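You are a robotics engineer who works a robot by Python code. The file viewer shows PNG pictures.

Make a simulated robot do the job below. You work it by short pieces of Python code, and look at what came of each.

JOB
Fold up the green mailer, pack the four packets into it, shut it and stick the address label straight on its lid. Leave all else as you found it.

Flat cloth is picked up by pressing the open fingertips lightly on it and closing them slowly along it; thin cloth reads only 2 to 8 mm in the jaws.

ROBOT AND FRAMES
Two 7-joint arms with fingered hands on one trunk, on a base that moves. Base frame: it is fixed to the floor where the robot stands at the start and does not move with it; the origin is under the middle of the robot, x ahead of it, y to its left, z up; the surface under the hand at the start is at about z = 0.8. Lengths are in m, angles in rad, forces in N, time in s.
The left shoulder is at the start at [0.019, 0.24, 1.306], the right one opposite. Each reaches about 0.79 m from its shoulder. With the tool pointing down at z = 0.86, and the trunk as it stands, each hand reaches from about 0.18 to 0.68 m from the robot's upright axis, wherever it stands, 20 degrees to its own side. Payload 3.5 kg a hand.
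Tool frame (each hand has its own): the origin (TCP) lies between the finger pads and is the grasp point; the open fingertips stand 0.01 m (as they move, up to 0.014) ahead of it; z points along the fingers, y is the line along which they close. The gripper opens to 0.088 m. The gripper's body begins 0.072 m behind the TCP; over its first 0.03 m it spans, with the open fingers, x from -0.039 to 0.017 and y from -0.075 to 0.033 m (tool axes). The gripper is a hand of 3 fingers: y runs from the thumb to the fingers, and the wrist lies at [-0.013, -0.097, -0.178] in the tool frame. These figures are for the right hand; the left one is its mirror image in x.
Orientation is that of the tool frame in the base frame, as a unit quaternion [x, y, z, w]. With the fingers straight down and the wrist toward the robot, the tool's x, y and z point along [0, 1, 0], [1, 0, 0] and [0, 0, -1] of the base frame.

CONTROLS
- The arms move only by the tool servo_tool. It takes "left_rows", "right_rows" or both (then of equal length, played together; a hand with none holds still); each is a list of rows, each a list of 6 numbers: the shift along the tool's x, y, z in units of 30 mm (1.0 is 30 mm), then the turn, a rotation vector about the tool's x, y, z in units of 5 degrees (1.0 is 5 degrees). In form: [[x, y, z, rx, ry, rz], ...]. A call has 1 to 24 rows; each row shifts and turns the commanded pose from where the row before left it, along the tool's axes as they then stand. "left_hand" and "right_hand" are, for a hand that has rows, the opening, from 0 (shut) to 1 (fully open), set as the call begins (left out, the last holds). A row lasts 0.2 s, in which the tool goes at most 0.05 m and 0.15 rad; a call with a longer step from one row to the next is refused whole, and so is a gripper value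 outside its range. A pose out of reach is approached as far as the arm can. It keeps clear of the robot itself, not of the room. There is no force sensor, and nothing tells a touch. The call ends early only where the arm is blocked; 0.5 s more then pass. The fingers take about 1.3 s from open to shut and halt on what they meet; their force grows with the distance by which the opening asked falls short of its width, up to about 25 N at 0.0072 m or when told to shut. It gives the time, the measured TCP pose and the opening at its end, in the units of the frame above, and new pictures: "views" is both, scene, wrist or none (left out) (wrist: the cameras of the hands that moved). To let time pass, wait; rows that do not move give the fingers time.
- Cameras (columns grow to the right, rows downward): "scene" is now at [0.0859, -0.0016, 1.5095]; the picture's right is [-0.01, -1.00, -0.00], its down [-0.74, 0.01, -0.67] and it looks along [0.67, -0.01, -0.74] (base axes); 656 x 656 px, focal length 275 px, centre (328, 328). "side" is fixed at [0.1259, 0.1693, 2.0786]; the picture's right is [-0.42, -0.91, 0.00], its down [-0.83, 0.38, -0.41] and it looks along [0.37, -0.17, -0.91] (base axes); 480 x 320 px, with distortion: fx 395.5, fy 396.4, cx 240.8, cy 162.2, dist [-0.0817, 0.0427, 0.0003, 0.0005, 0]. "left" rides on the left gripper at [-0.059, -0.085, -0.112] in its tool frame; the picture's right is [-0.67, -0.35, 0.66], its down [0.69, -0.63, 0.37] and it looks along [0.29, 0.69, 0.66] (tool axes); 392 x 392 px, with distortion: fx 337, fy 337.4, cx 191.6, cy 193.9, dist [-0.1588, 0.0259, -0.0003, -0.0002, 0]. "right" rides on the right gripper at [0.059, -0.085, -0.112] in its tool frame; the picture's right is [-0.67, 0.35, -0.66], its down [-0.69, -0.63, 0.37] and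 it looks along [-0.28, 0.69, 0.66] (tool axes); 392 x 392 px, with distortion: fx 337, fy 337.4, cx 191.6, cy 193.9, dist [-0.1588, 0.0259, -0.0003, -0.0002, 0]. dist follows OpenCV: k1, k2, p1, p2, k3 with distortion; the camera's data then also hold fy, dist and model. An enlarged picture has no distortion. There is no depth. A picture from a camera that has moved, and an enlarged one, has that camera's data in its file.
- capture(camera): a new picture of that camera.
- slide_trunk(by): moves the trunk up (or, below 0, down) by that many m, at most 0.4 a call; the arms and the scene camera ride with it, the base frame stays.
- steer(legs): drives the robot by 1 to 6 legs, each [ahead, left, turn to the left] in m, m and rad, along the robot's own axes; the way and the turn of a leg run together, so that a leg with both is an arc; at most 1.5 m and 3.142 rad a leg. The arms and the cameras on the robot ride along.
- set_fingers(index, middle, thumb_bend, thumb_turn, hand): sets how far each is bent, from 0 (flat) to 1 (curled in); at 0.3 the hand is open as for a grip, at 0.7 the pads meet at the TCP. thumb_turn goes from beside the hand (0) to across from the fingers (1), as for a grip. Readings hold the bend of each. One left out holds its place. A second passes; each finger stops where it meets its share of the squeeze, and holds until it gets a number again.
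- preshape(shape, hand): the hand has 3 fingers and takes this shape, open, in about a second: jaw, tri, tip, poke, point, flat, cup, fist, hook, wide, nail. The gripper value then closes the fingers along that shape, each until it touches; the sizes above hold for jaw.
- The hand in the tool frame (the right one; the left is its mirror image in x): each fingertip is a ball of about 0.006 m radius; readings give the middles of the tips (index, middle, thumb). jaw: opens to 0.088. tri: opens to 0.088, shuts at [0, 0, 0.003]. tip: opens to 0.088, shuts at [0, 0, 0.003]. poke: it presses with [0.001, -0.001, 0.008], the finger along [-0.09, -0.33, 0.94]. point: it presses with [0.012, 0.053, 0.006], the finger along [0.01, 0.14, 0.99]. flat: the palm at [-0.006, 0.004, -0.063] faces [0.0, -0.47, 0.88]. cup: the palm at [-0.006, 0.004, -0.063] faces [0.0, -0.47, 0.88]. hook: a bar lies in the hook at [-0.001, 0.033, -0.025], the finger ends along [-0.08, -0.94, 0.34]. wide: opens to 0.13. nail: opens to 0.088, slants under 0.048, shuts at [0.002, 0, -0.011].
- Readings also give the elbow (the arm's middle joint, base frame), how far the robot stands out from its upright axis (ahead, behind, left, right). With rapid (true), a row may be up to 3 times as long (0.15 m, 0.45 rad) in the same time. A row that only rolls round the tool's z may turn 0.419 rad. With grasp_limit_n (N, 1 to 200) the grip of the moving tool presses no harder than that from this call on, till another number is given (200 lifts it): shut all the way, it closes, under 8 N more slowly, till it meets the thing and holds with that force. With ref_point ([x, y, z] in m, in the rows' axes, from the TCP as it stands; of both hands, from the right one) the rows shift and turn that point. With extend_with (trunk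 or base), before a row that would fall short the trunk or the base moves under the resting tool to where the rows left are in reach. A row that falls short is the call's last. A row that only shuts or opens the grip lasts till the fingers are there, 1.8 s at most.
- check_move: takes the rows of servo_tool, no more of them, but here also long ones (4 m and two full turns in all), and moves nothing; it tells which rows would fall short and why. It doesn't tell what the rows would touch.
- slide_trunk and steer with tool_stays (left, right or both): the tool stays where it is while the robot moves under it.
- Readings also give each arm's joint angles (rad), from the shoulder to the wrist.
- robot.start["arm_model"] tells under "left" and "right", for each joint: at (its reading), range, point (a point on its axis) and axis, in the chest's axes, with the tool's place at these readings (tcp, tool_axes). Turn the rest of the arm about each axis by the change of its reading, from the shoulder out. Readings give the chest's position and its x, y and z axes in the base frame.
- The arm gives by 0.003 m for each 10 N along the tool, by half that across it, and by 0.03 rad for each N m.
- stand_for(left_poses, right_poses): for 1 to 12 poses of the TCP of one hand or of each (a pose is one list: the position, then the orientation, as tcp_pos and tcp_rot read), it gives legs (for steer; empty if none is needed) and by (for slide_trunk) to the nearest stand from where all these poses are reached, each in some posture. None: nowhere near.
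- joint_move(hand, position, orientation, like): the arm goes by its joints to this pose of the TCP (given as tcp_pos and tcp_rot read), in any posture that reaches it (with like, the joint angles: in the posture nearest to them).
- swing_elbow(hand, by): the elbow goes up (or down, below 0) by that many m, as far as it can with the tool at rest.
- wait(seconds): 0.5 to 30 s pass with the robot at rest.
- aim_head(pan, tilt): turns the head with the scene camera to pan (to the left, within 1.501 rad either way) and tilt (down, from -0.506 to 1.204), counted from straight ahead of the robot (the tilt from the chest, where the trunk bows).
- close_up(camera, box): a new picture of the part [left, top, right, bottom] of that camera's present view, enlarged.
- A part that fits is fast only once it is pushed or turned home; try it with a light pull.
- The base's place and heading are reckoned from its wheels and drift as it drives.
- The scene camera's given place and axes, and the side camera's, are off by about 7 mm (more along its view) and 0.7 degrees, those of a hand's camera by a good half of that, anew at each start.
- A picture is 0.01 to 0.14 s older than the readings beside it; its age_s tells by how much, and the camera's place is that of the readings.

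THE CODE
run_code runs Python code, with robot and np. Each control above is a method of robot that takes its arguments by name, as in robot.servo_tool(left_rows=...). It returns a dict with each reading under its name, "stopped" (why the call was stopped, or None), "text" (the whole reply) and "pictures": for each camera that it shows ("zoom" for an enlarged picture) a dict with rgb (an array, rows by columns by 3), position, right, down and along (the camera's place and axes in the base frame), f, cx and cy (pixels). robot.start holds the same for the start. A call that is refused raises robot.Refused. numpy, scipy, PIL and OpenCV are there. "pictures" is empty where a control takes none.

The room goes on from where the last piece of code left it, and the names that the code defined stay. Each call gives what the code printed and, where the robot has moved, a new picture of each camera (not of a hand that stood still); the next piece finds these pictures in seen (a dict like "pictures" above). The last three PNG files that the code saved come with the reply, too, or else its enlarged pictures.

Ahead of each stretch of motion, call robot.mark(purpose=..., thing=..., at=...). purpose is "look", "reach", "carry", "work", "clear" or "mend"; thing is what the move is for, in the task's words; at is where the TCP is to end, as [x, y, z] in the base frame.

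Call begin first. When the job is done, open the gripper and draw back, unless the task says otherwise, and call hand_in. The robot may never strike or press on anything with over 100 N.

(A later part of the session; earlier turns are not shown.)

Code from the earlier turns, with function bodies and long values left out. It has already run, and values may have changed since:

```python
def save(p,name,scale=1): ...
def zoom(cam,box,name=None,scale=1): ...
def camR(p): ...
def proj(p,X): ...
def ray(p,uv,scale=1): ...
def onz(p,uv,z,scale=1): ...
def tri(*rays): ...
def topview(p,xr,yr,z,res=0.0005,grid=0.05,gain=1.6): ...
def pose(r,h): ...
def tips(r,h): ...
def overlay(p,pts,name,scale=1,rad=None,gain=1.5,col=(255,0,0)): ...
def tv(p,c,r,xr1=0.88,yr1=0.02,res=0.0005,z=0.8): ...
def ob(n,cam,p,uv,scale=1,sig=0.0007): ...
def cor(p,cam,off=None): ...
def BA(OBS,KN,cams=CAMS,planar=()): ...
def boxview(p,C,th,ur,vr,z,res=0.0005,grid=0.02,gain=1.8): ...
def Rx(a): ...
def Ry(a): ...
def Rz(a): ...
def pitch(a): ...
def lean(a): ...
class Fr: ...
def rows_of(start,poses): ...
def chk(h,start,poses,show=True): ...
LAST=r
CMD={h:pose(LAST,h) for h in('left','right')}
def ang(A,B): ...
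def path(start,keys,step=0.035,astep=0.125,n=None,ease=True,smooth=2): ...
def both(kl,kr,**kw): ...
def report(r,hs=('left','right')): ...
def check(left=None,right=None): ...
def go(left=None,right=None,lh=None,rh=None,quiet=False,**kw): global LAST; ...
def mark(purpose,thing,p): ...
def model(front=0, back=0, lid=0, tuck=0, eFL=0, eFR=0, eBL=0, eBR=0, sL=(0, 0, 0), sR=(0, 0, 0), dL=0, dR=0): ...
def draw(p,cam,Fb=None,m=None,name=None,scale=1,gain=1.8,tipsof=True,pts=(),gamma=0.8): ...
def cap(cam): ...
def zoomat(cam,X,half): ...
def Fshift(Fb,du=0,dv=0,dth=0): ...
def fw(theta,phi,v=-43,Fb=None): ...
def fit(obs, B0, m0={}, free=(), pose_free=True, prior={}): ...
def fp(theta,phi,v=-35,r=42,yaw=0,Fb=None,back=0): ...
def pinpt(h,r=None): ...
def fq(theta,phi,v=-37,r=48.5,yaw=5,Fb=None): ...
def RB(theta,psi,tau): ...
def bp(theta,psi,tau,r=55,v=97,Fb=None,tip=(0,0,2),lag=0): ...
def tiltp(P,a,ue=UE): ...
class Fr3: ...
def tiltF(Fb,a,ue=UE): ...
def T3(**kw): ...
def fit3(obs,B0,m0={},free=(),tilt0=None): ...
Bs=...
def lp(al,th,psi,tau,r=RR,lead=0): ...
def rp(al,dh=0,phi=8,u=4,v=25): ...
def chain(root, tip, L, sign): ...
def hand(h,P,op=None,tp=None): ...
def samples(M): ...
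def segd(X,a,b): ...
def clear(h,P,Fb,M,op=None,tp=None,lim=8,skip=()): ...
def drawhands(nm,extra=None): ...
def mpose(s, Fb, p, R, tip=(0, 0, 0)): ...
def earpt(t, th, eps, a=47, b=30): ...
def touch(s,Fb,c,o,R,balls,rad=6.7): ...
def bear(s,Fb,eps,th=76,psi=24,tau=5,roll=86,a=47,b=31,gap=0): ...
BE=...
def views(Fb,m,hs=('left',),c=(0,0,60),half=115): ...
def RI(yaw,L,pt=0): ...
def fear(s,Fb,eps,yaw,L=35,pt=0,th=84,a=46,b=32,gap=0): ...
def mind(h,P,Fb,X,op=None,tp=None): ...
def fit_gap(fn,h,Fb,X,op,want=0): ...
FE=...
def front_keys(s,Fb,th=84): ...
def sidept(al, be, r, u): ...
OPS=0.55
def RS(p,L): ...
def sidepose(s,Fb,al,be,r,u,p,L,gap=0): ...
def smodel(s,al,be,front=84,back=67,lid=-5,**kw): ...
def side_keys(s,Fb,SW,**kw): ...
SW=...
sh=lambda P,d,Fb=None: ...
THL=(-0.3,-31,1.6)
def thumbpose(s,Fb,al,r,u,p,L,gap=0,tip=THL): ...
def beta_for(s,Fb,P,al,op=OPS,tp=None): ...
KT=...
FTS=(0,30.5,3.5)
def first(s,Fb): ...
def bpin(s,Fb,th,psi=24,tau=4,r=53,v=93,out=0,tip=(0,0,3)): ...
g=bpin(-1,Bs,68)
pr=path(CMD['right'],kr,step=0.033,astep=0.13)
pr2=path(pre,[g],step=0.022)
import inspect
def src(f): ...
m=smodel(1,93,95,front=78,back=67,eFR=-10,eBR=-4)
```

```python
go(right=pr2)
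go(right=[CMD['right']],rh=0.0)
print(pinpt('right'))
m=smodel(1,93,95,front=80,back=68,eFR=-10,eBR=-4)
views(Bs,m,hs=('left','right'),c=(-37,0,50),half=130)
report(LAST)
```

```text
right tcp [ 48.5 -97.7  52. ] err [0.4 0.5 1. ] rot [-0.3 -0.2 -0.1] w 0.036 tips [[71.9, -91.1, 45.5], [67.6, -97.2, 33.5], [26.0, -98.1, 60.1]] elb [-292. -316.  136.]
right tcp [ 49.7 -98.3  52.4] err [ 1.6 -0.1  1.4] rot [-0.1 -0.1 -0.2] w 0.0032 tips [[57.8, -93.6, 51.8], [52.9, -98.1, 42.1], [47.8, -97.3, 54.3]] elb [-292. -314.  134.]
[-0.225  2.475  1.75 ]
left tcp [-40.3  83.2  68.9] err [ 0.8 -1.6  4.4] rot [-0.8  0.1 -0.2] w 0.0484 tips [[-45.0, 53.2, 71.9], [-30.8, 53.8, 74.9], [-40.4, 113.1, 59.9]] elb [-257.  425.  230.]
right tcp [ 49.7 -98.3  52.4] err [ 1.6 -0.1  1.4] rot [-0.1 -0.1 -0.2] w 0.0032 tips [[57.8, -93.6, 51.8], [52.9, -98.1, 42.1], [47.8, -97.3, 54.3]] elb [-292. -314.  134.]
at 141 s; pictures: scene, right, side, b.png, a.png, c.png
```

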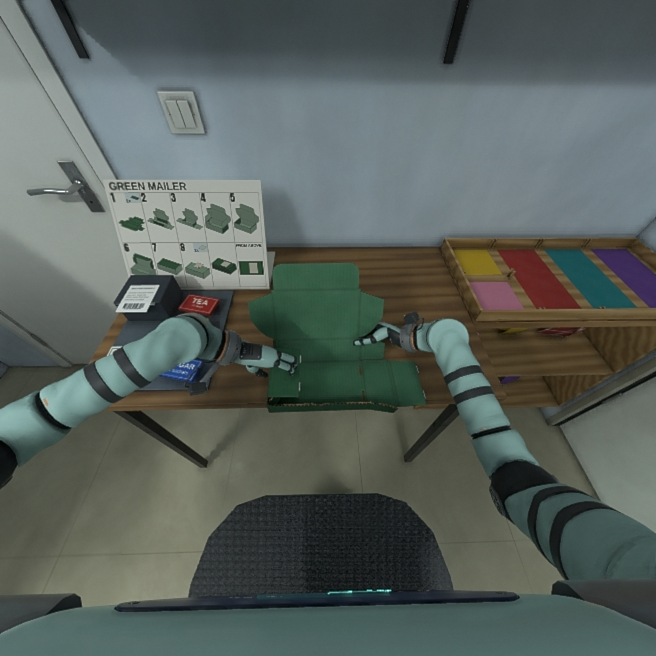

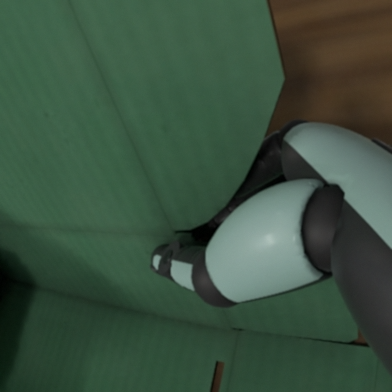

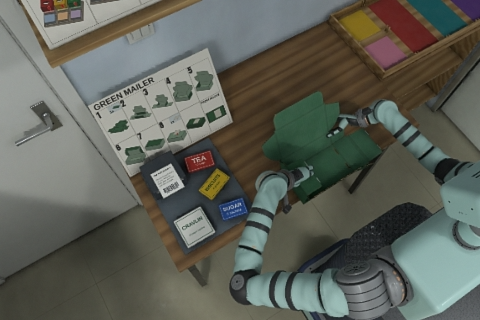

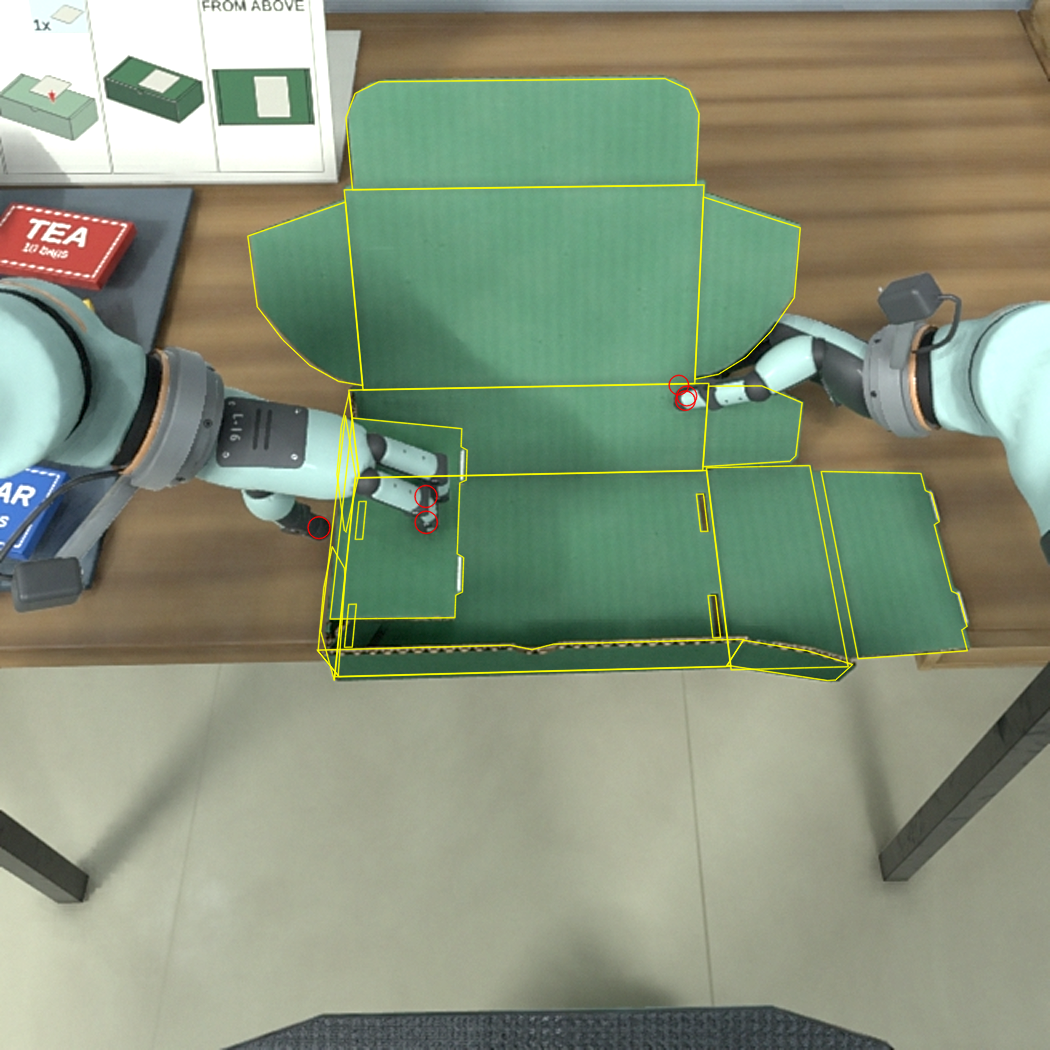

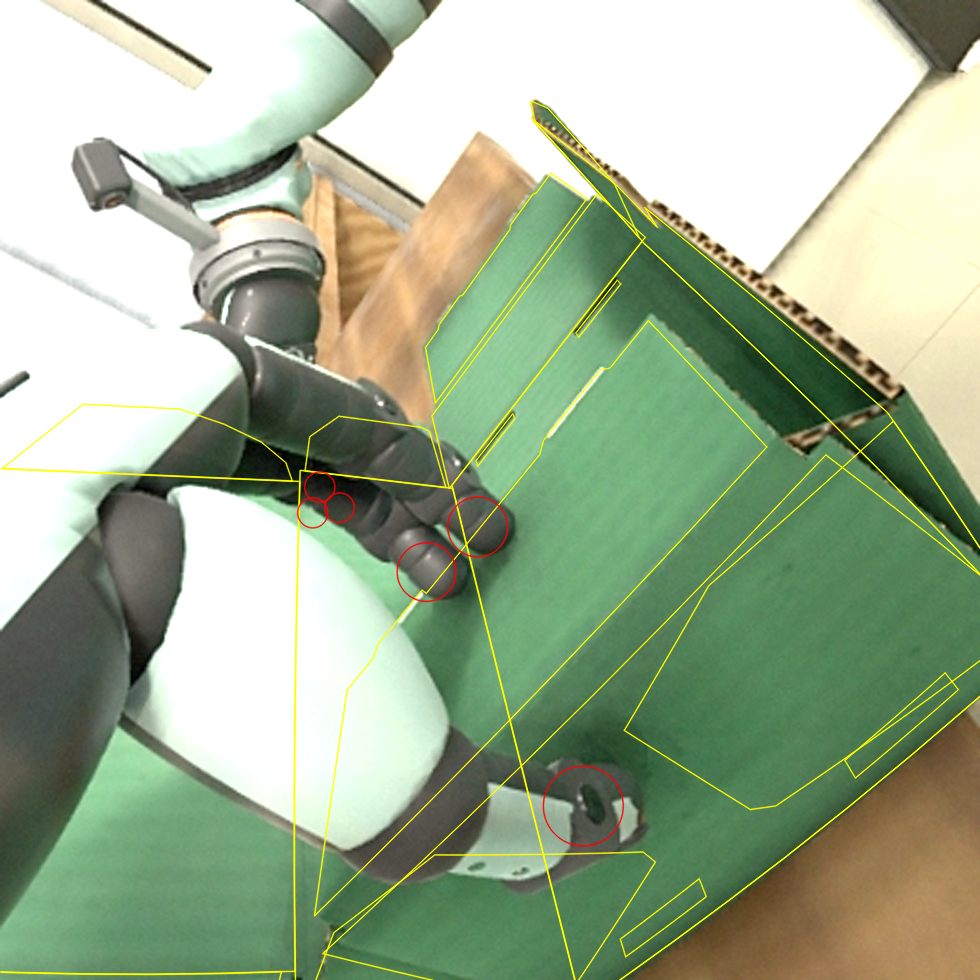

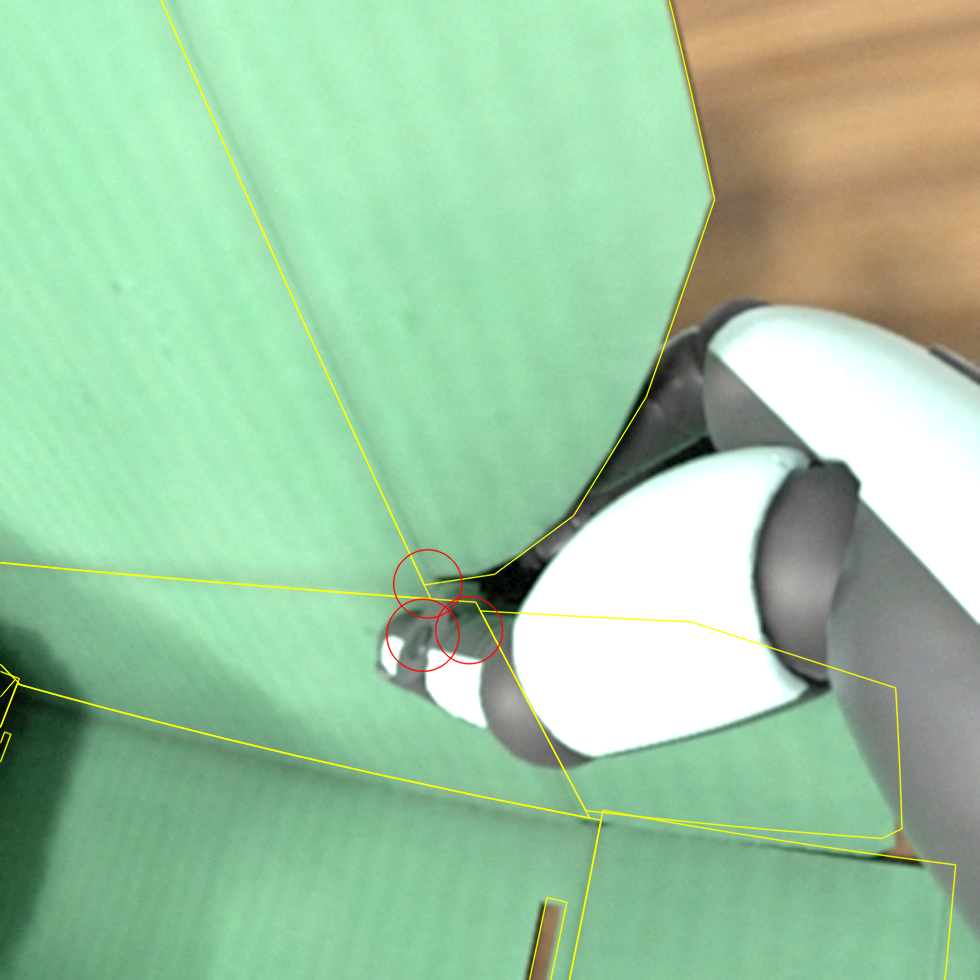

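```python
Pr=pose(LAST,'right'); print(np.round(Bs.b(Pr[0]),1))
def rotabout(P,Fb,c,R):
    C=Fb.w(c); Rw=Fb.R@R@Fb.R.T; return (C+Rw@(P[0]-C),Rw@P[1])
G0=CMD['right']
ku=[sh(rotabout(G0,Bs,(64,0,0.8),Ry(-a)),(1.5*a/23,0,-0.5*a/23)) for a in(8,16,23)]
for k in ku: print(np.round(Bs.b(k[0]),1))
for al,r_,u,p,L in[(88,55,-10,19,40),(88,55,-10,19,35),(88.5,54,-8,15,30),(88.5,50,-6,12,24),(88.5,44,-4,8,13),(88.5,40,-3,6,5),(88.5,36,-3,5,0),(88.5,32,-3,5,-5)]:
    P=thumbpose(1,Bs,al,r_,u,p,L); be=beta_for(1,Bs,P,al)
    print(al,r_,L,np.round(Bs.b(P[0]),1),'beta',be,np.round(Bs.b(P[0]+P[1]@THL/1000),1),np.round(Bs.b(P[0]+P[1]@FTS/1000),1),clear('left',P,Bs,smodel(1,al,be,80,90),op=OPS,lim=3))
print(LAST['left_fingertips'],LAST.keys())
```

```text
[ 86.1 -95.8  52.4]
[ 77.8 -95.7  53.2]
[ 70.9 -95.7  54.4]
[ 64.8 -95.7  54.5]
88 55 40 [-10.2  97.5  76.7] beta 74 [-10.  120.2  55.5] [-9.1 72.  93.7] [(-1, 'th2', 'oL'), (1, 'idx2', 'iL'), (2, 'th2', 'eFL')]
88 55 35 [-10.2  95.7  74.6] beta 80 [-10.  120.2  55.5] [-9.1 68.9 89.4] [(-1, 'th2', 'oL'), (1, 'idx2', 'iL'), (2, 'th2', 'eFL')]
88.5 54 30 [-8.1 93.7 71.5] beta 86 [ -8.  119.7  54.6] [-7.2 65.6 83.8] [(-1, 'th2', 'oL'), (1, 'idx2', 'iL')]
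88.5 50 24 [-6.  91.9 64.7] beta 98 [ -6.  119.6  50.6] [-5.3 62.7 74. ] [(-1, 'th2', 'oL'), (1, 'idx2', 'iL'), (3, 'mid2', 'iL')]
88.5 44 13 [-3.9 89.6 53.1] beta 116 [ -4.  119.4  44.6] [-3.4 59.1 56.6] [(-1, 'th2', 'oL'), (0, 'idx2', 'iL'), (2, 'mid2', 'iL')]
88.5 40 5 [-2.9 88.6 44.9] beta 128 [ -3.  119.3  40.6] [-2.5 57.9 44.1] [(-1, 'th2', 'oL'), (1, 'idx2', 'iL'), (2, 'mid2', 'iL')]
88.5 36 0 [-2.8 88.2 38.2] beta 134 [ -3.  119.2  36.6] [-2.5 57.7 34.7] [(-1, 'th2', 'oL'), (1, 'idx2', 'iL'), (1, 'mid2', 'iL')]
88.5 32 -5 [-2.8 88.1 31.5] beta 140 [ -3.  119.1  32.6] [-2.5 58.  25.4] [(-1, 'th2', 'oL'), (0, 'idx2', 'iL'), (1, 'mid2', 'iL'), (2, 'th0', 'oL')]
[[-0.0053, 0.0299, 0.0035], [0.0092, 0.03, 0.0025], [-0.0003, -0.0311, 0.0016]] dict_keys(['stopped', 'text', 't', 'left_tcp_pos', 'left_tcp_rot', 'left_gripper_width', 'left_shape', 'left_bend', 'left_fingertips', 'left_joint angles', 'left_elbow', 'right_tcp_pos', 'right_tcp_rot', 'right_gripper_width', 'right_shape', 'right_bend', 'right_fingertips', 'right_joint angles', 'right_elbow', "right joints allow a turn about the tool's z of", 'trunk travel left (down, up)', 'robot x, y, heading', 'stands out', 'chest position', 'chest axes', 'head pan, tilt', 'pictures'])
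at 141 s; pictures: none, as the robot has not moved
```

```python
PL=thumbpose(1,Bs,87,55,-10,19,40)
pr_=path(CMD['right'],ku,astep=0.1)
pl_=[CMD['left']]*3+path(CMD['left'],[PL],step=0.01,astep=0.11)
mark('mend','back wall and left side wall of the green mailer',ku[-1])
go(pl_,pr_)
m=smodel(1,87,75,front=80,back=90,eFR=-10,eBR=-4)
views(Bs,m,hs=('left','right'),c=(-37,0,50),half=130)
```

```text
left tcp [-46.9  94.9  76.9] err [ 0.6 -0.7  0.4] rot [-0.3 -0.  -0.2] w 0.0482 tips [[-50.6, 68.6, 92.6], [-37.4, 72.5, 96.8], [-46.1, 116.5, 56.2]] elb [-348.  408.  166.]
right tcp [ 29.3 -98.2  55.5] err [ 0.9 -0.   1. ] rot [-0.5 -0.2 -0.1] w 0.0005 tips [[37.2, -92.2, 59.7], [34.0, -99.2, 45.4], [27.6, -96.6, 57.1]] elb [-343. -310.  119.]
at 144 s; pictures: scene, right, left, side, b.png, a.png, c.png
```

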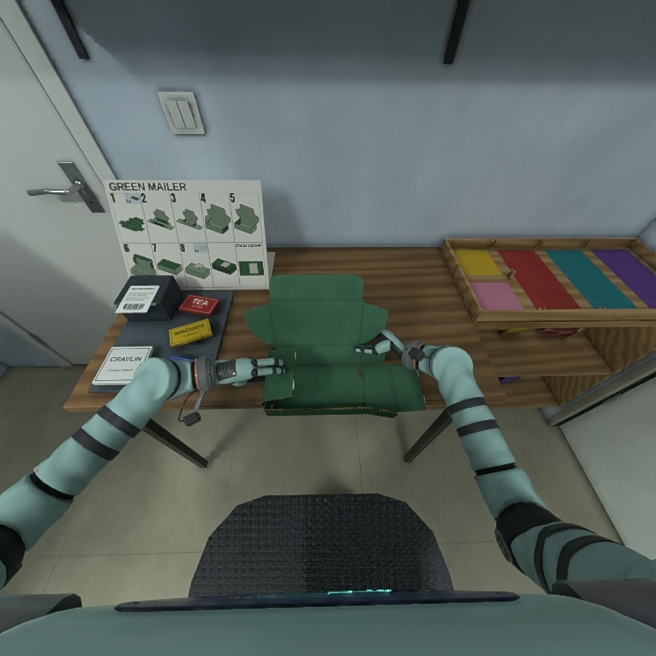

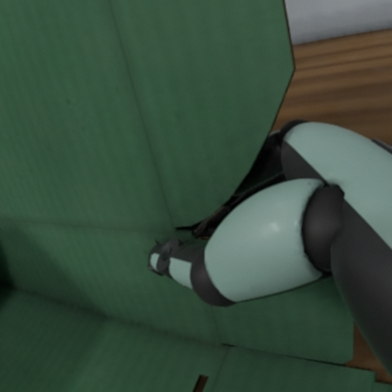

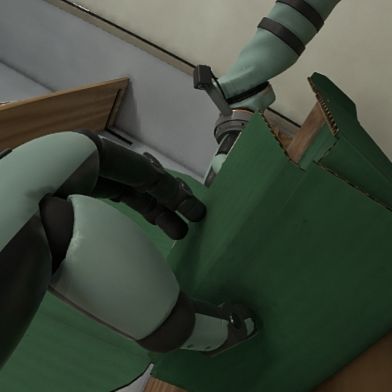

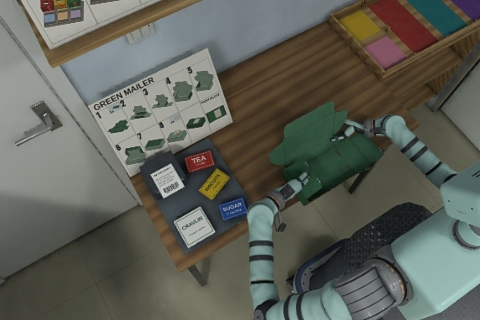

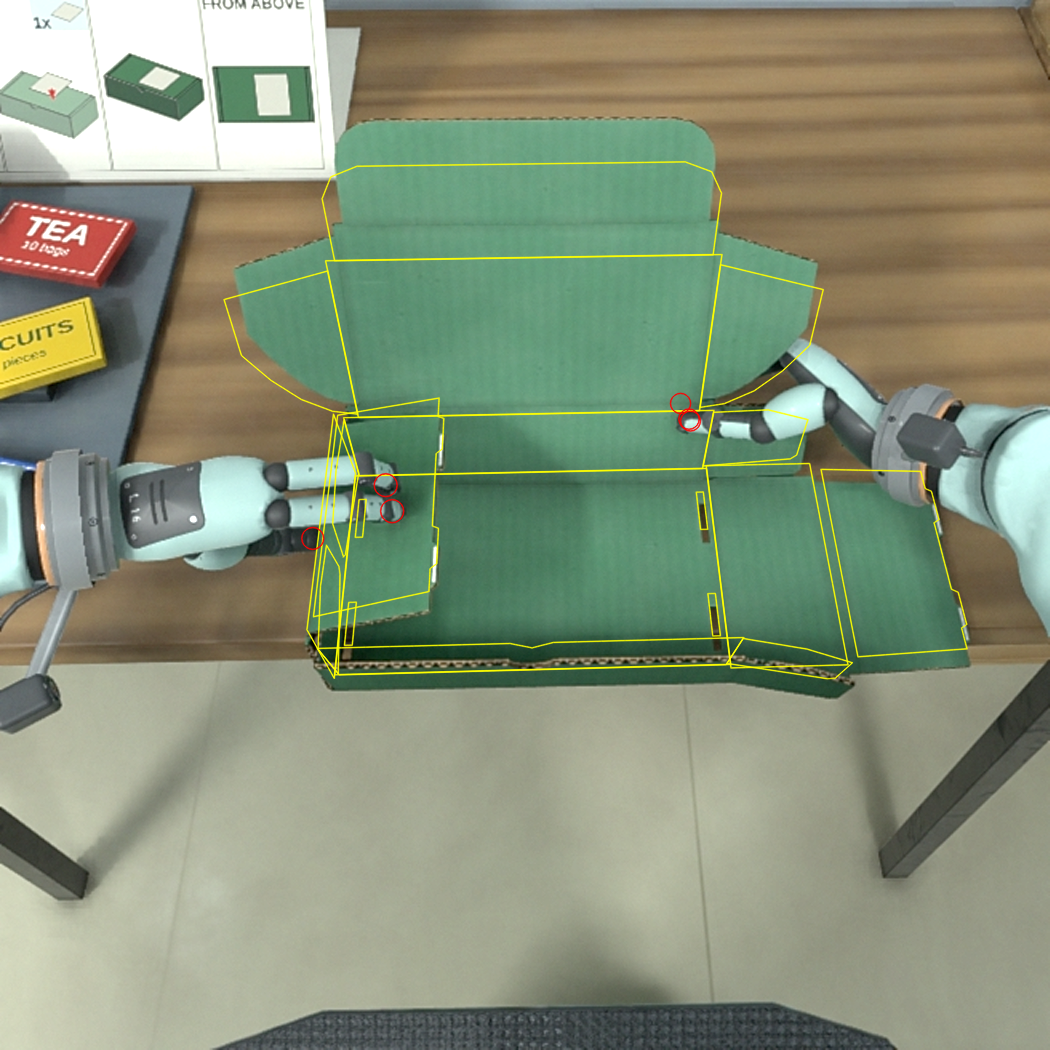

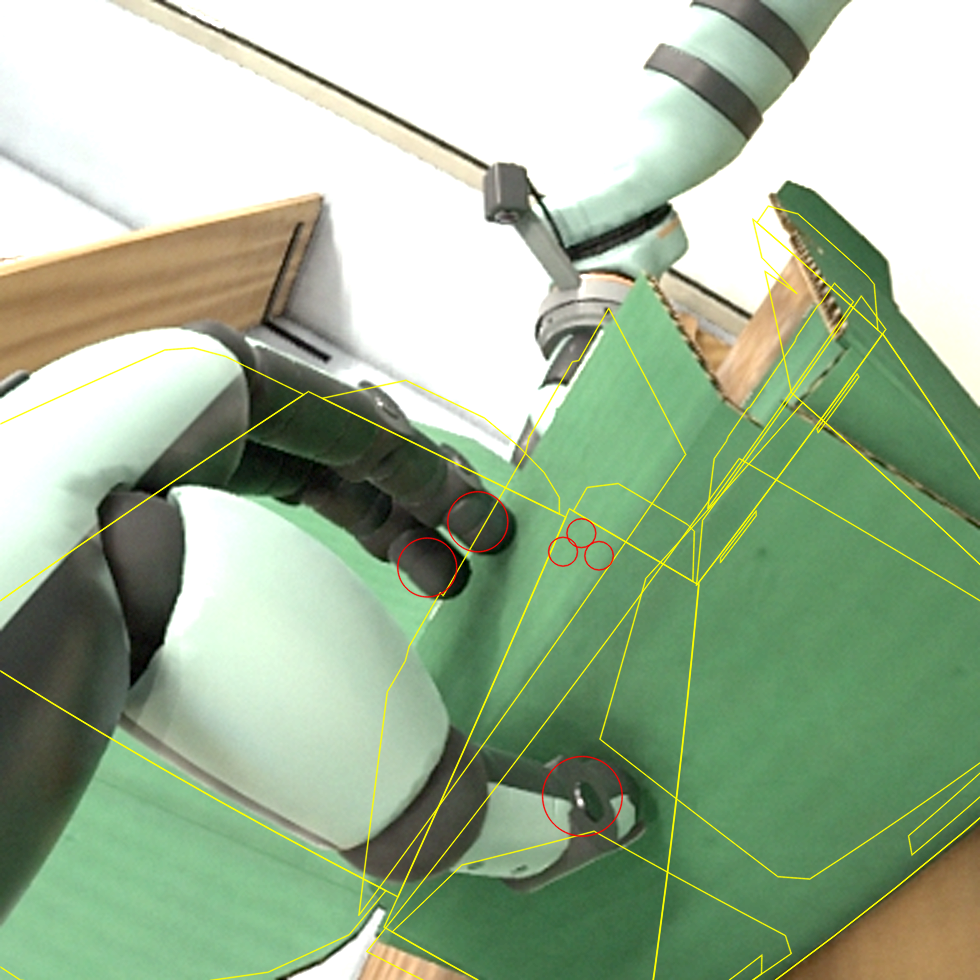

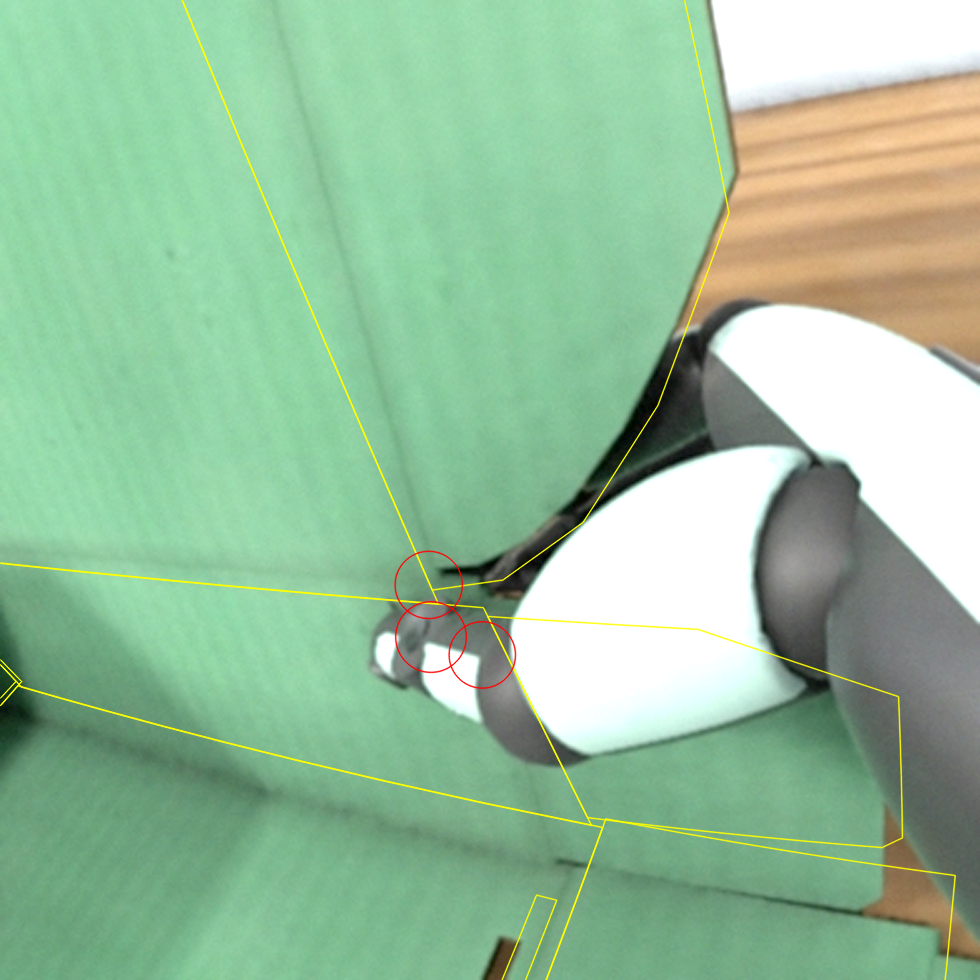

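```python
draw(zoomat('scene',Bs.w((-10,80,40)),56),'scene',None,None,'b',1.6,tipsof=False)
draw(zoomat('scene',Bs.w((-10,-130,20)),56),'scene',None,None,'d',1.6,tipsof=False)
draw(zoomat('side',Bs.w((0,90,40)),30),'side',None,None,'s',2.5,tipsof=False)
```

```text
at 144 s; pictures: b.png, d.png, s.png
```

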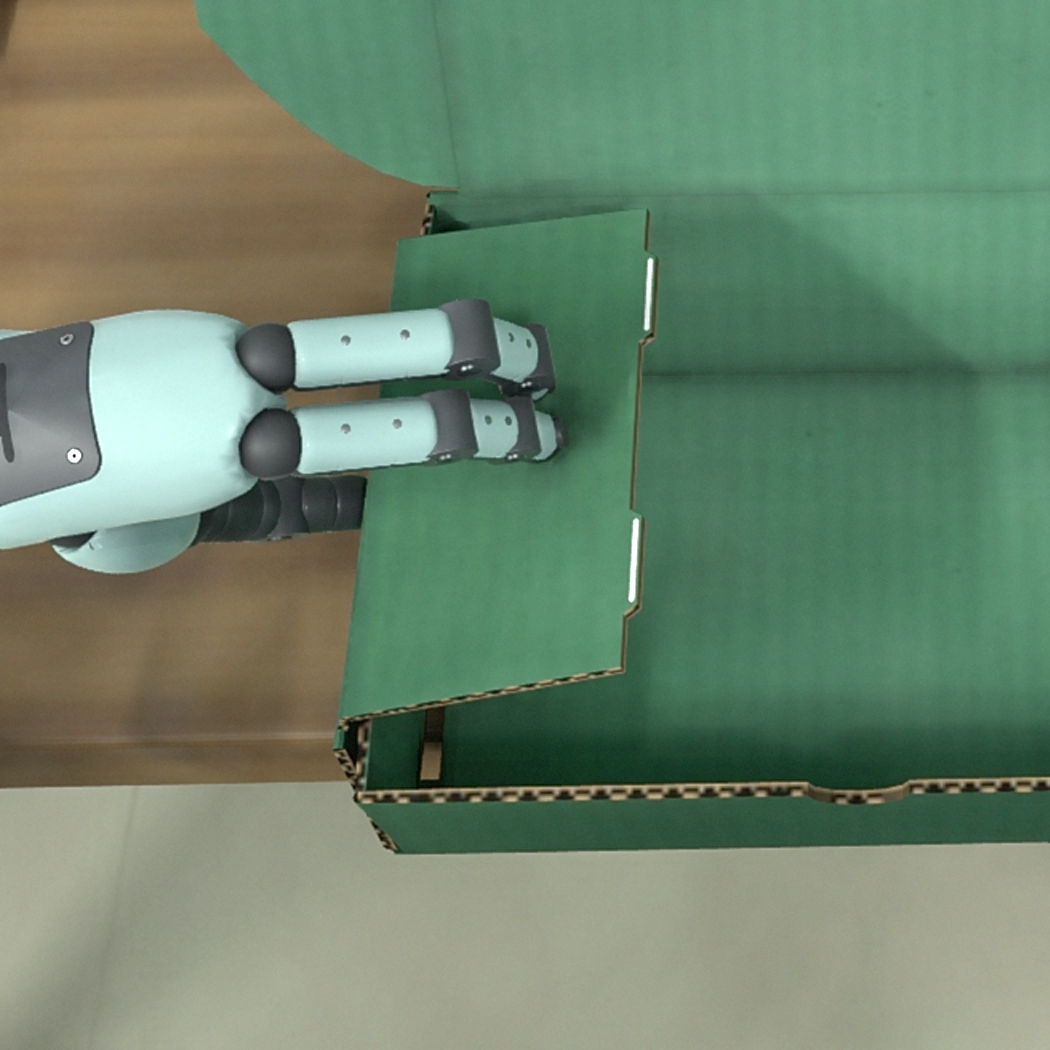

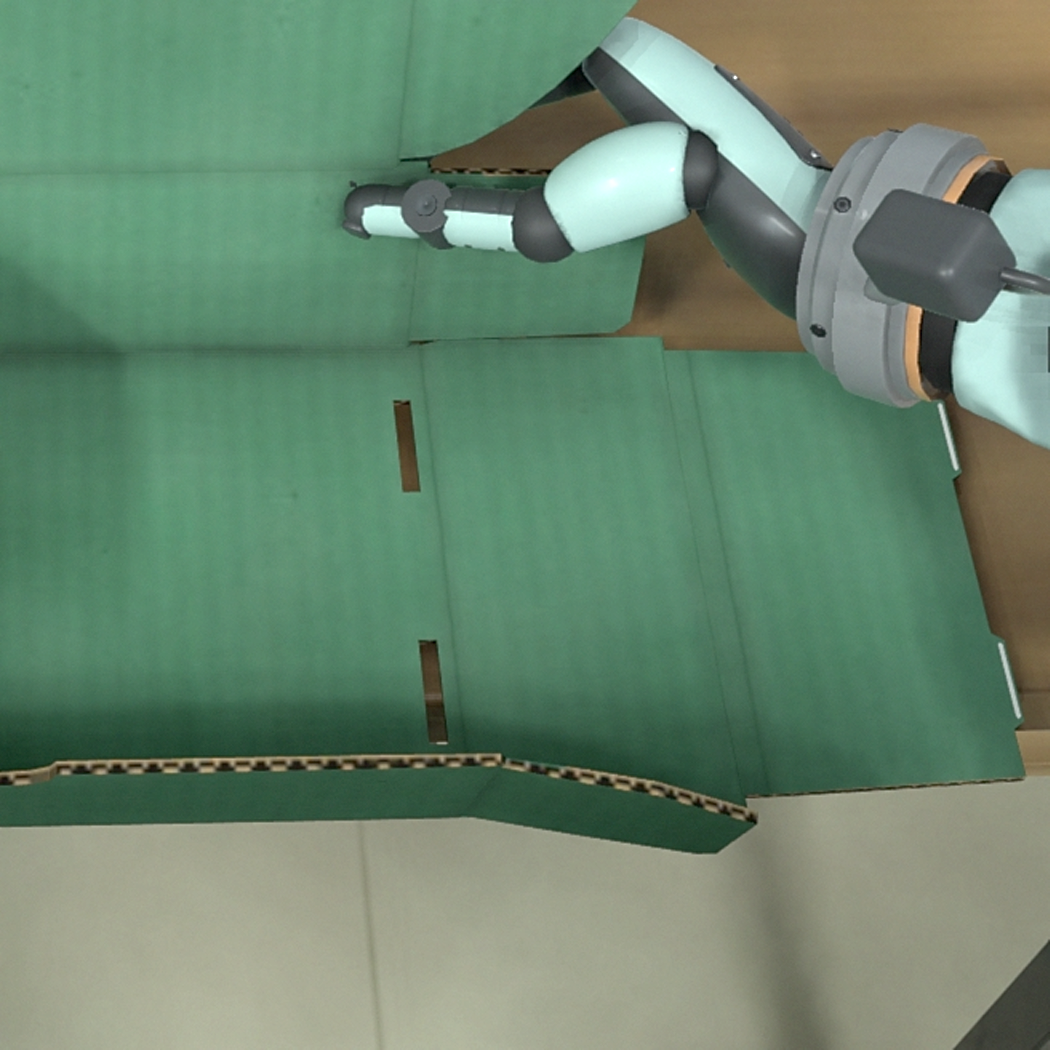

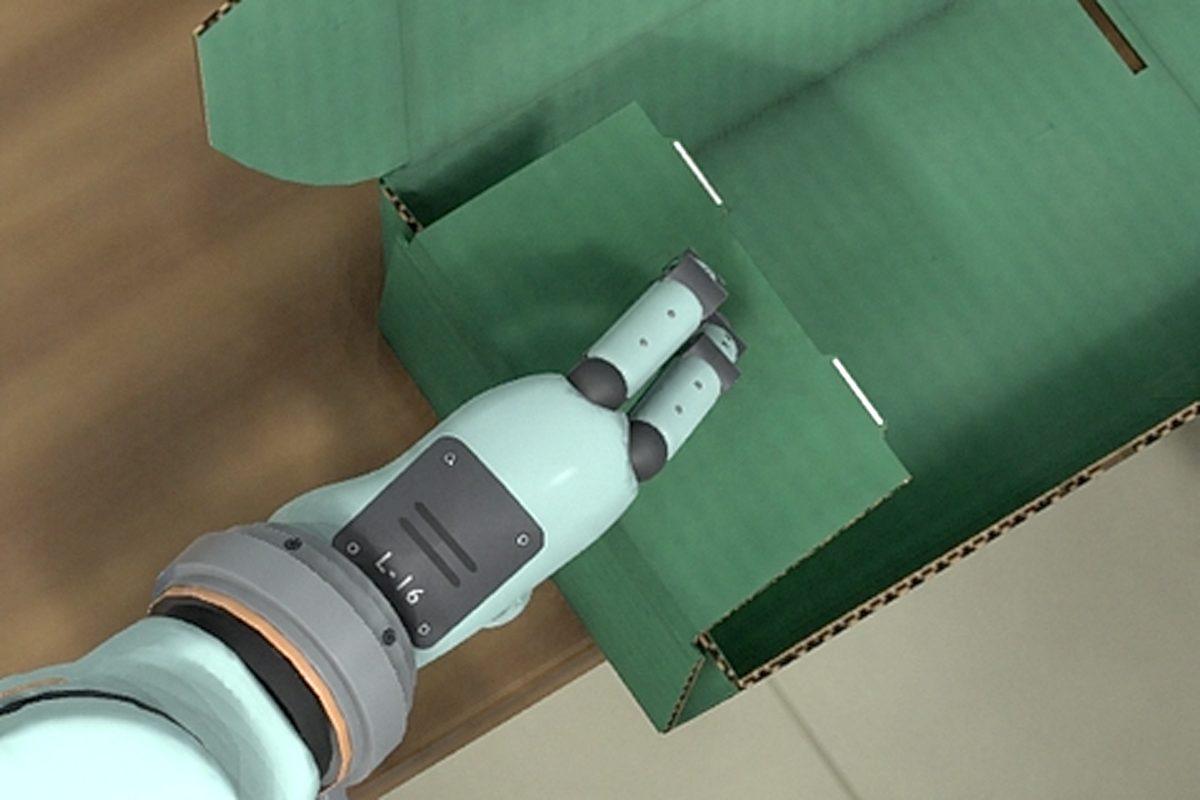

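```python
obs=[('d',(406,446),'slot-11','c'),('d',(433,692),'slot-1-1','c'),('d',(662,338),'oR',2),('d',(1024,777),'iR',11),('d',(502,759),'front',1),('d',(430,168),'back',1),
('b',(358,797),'front',5),('b',(428,192),'back',2),('b',(648,209),'iL',2),('b',(623,670),'iL',11),('b',(398,852),'front',6),('b',(399,240),'oL',2),('b',(338,745),'oL',3)]
B1,m1=fit(obs,Bs,dict(front=78,back=82,sL=[87,37,37],sR=[0,0,0]),free=('front','back',('sL',0),('sL',1),('sL',2)))
print(np.round(B1.b(pose(LAST,'right')[0]),1),pinpt('right'))
```

```text
box in F [-45.4  -2.7   0. ] yaw -0.11 {'front': np.float64(78.9), 'back': np.float64(75.1), 'sL': array([87.9, 23.2, 55. ]), 'sR': array([0, 0, 0])} res [[-0.1, 0.5], [-0.1, 0.3], [-0.9, 0.1], [0.4, 0.3], [-0.0, -0.1], [-0.8, -0.8], [-0.8, 0.0], [0.3, 1.0], [0.2, 0.5], [-0.2, -0.6], [2.1, -0.7], [0.5, -0.5], [-0.6, 0.3]]
[ 74.9 -95.4  55.5] [0.225 2.425 2.   ]
at 144 s; pictures: none, as the robot has not moved
```

```python
Bs=B1
R0_=CMD['right']
ku=[sh(R0_,(0,0,-2.5)),sh(R0_,(-5,0,-2.5)),sh(R0_,(-11,0,-2))]
mark('mend','back wall of the green mailer',ku[-1])
go(right=[ku[0],ku[0],ku[1],ku[2]])
print(pinpt('right'))
m=smodel(1,88,78,front=79,back=87,eFR=-10,eBR=-4)
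views(Bs,m,hs=('right',),c=(-37,0,50),half=130)
```

```text
right tcp [ 17.2 -98.3  55.8] err [-0.2 -0.   3.3] rot [-0.2 -0.3 -0.2] w 0.001 tips [[24.0, -92.2, 59.6], [24.2, -99.0, 47.0], [14.0, -96.8, 55.7]] elb [-353. -310.  114.]
[-0.375  2.     2.3  ]
at 145 s; pictures: scene, right, side, b.png, c.png
```

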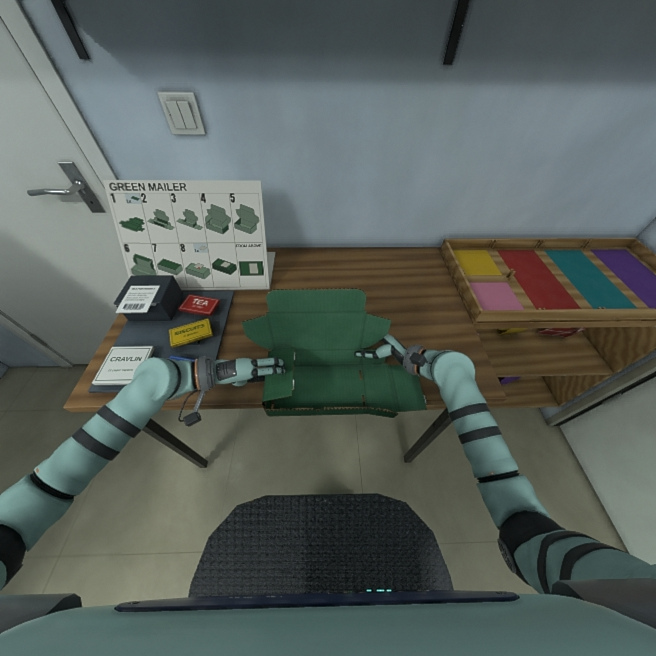

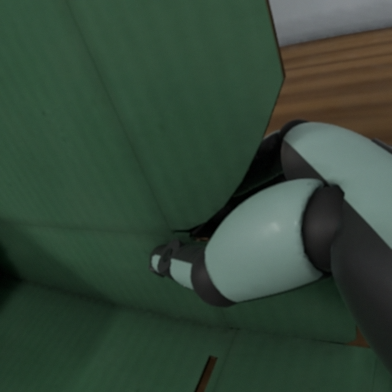

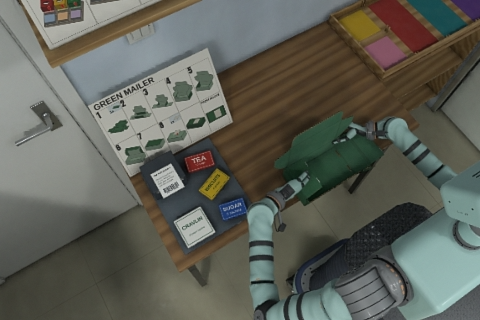

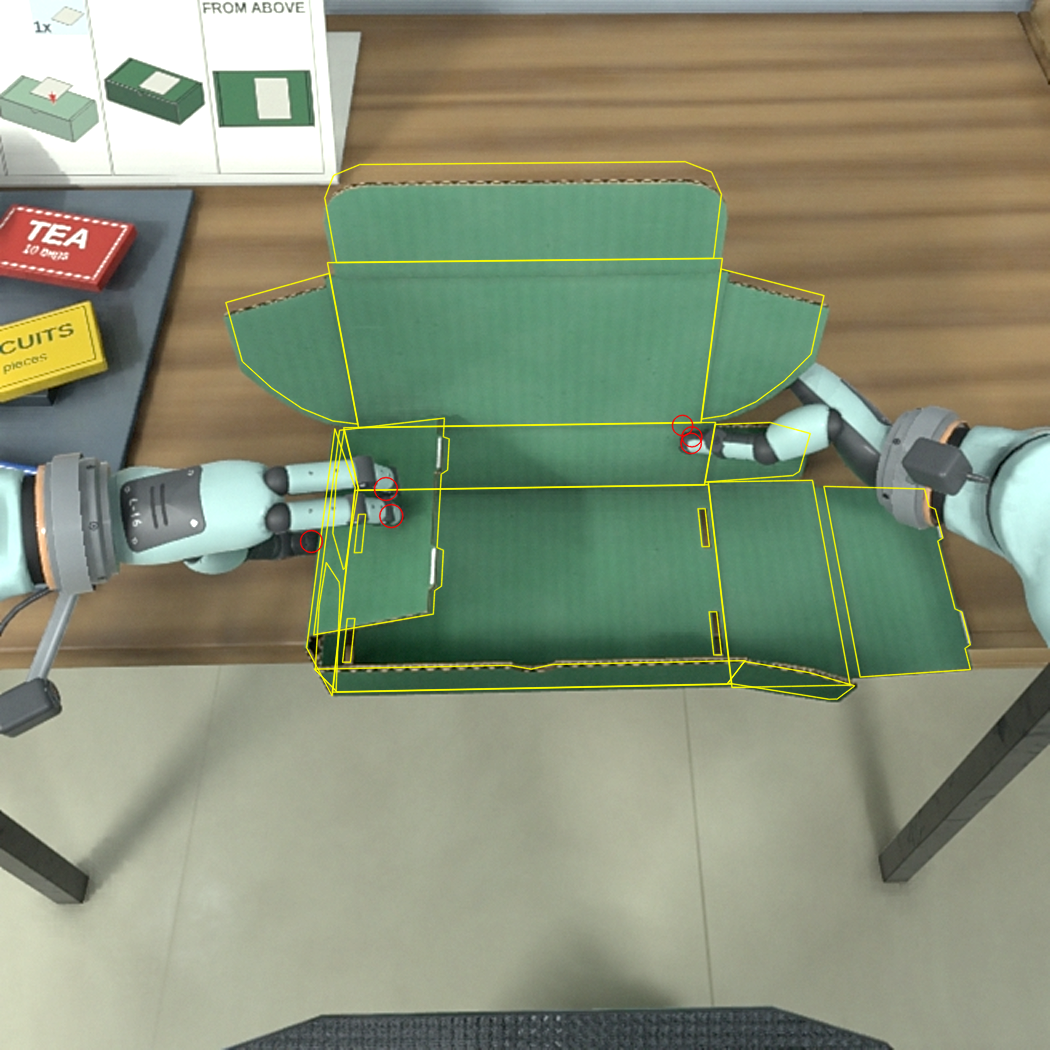

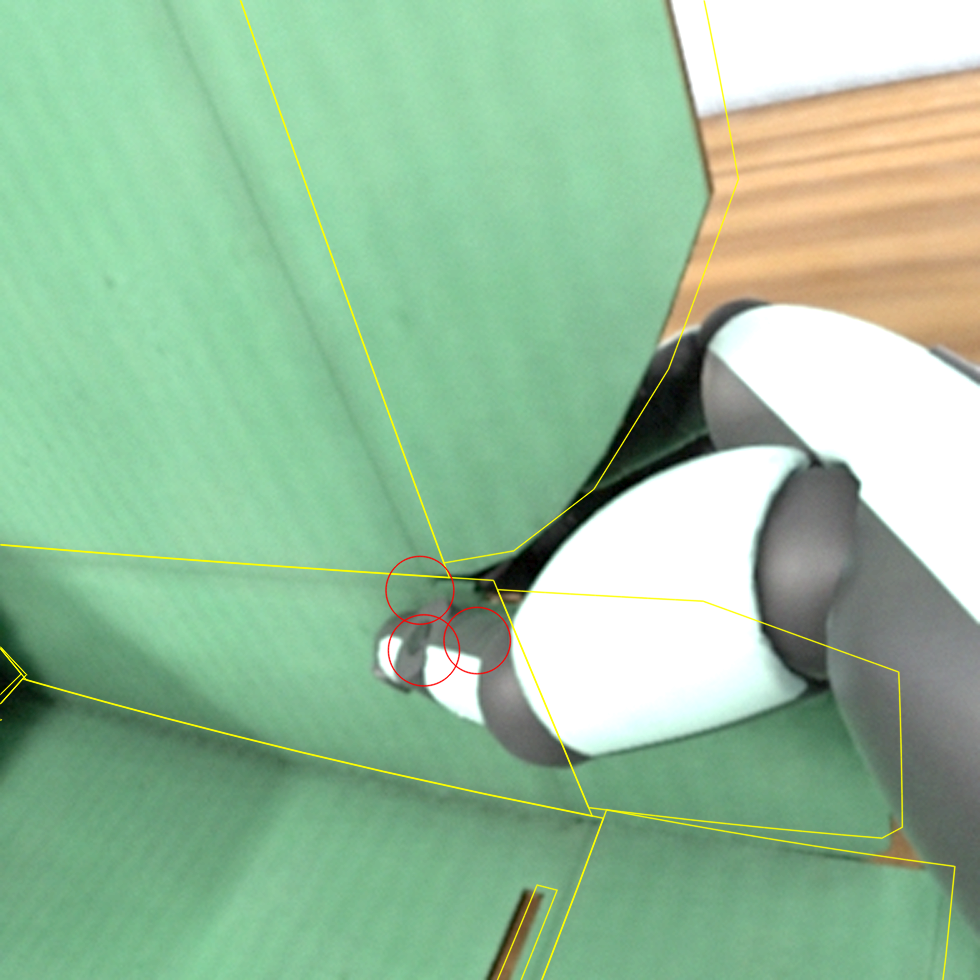

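```python
KR=[(88,54,-2,15,30),(88,50,-2,12,24),(88,44,-2,8,13),(88,40,-2,6,5)]
kr=[thumbpose(1,Bs,*k) for k in KR]
mark('work','left inner wall of the green mailer',kr[-1])
go(left=path(CMD['left'],kr,step=0.012,astep=0.11))
m=smodel(1,88.5,128,front=79,back=90,eFR=-10,eBR=-4)
draw(zoomat('scene',Bs.w((-10,80,40)),56),'scene',Bs,m,'b',1.6,tipsof=True)
draw(cap('left'),'left',Bs,m,'a',2.5,2.5)
draw(cap('right'),'right',Bs,m,'c',2.5,2.5)
print(np.round(Bs.b(tips(LAST,'left')),1))
```

```text
left tcp [-46.1  85.8  43.9] err [ 0.9 -0.5 -0.9] rot [-0.3 -0.1  0.2] w 0.0488 tips [[-51.1, 54.2, 42.5], [-36.7, 55.8, 45.2], [-45.1, 116.1, 39.5]] elb [-235.  417.  243.]
[[ -5.8  56.9  42.5]
 [  8.6  58.5  45.2]
 [  0.1 118.8  39.5]]
at 147 s; pictures: scene, left, side, b.png, a.png, c.png
```

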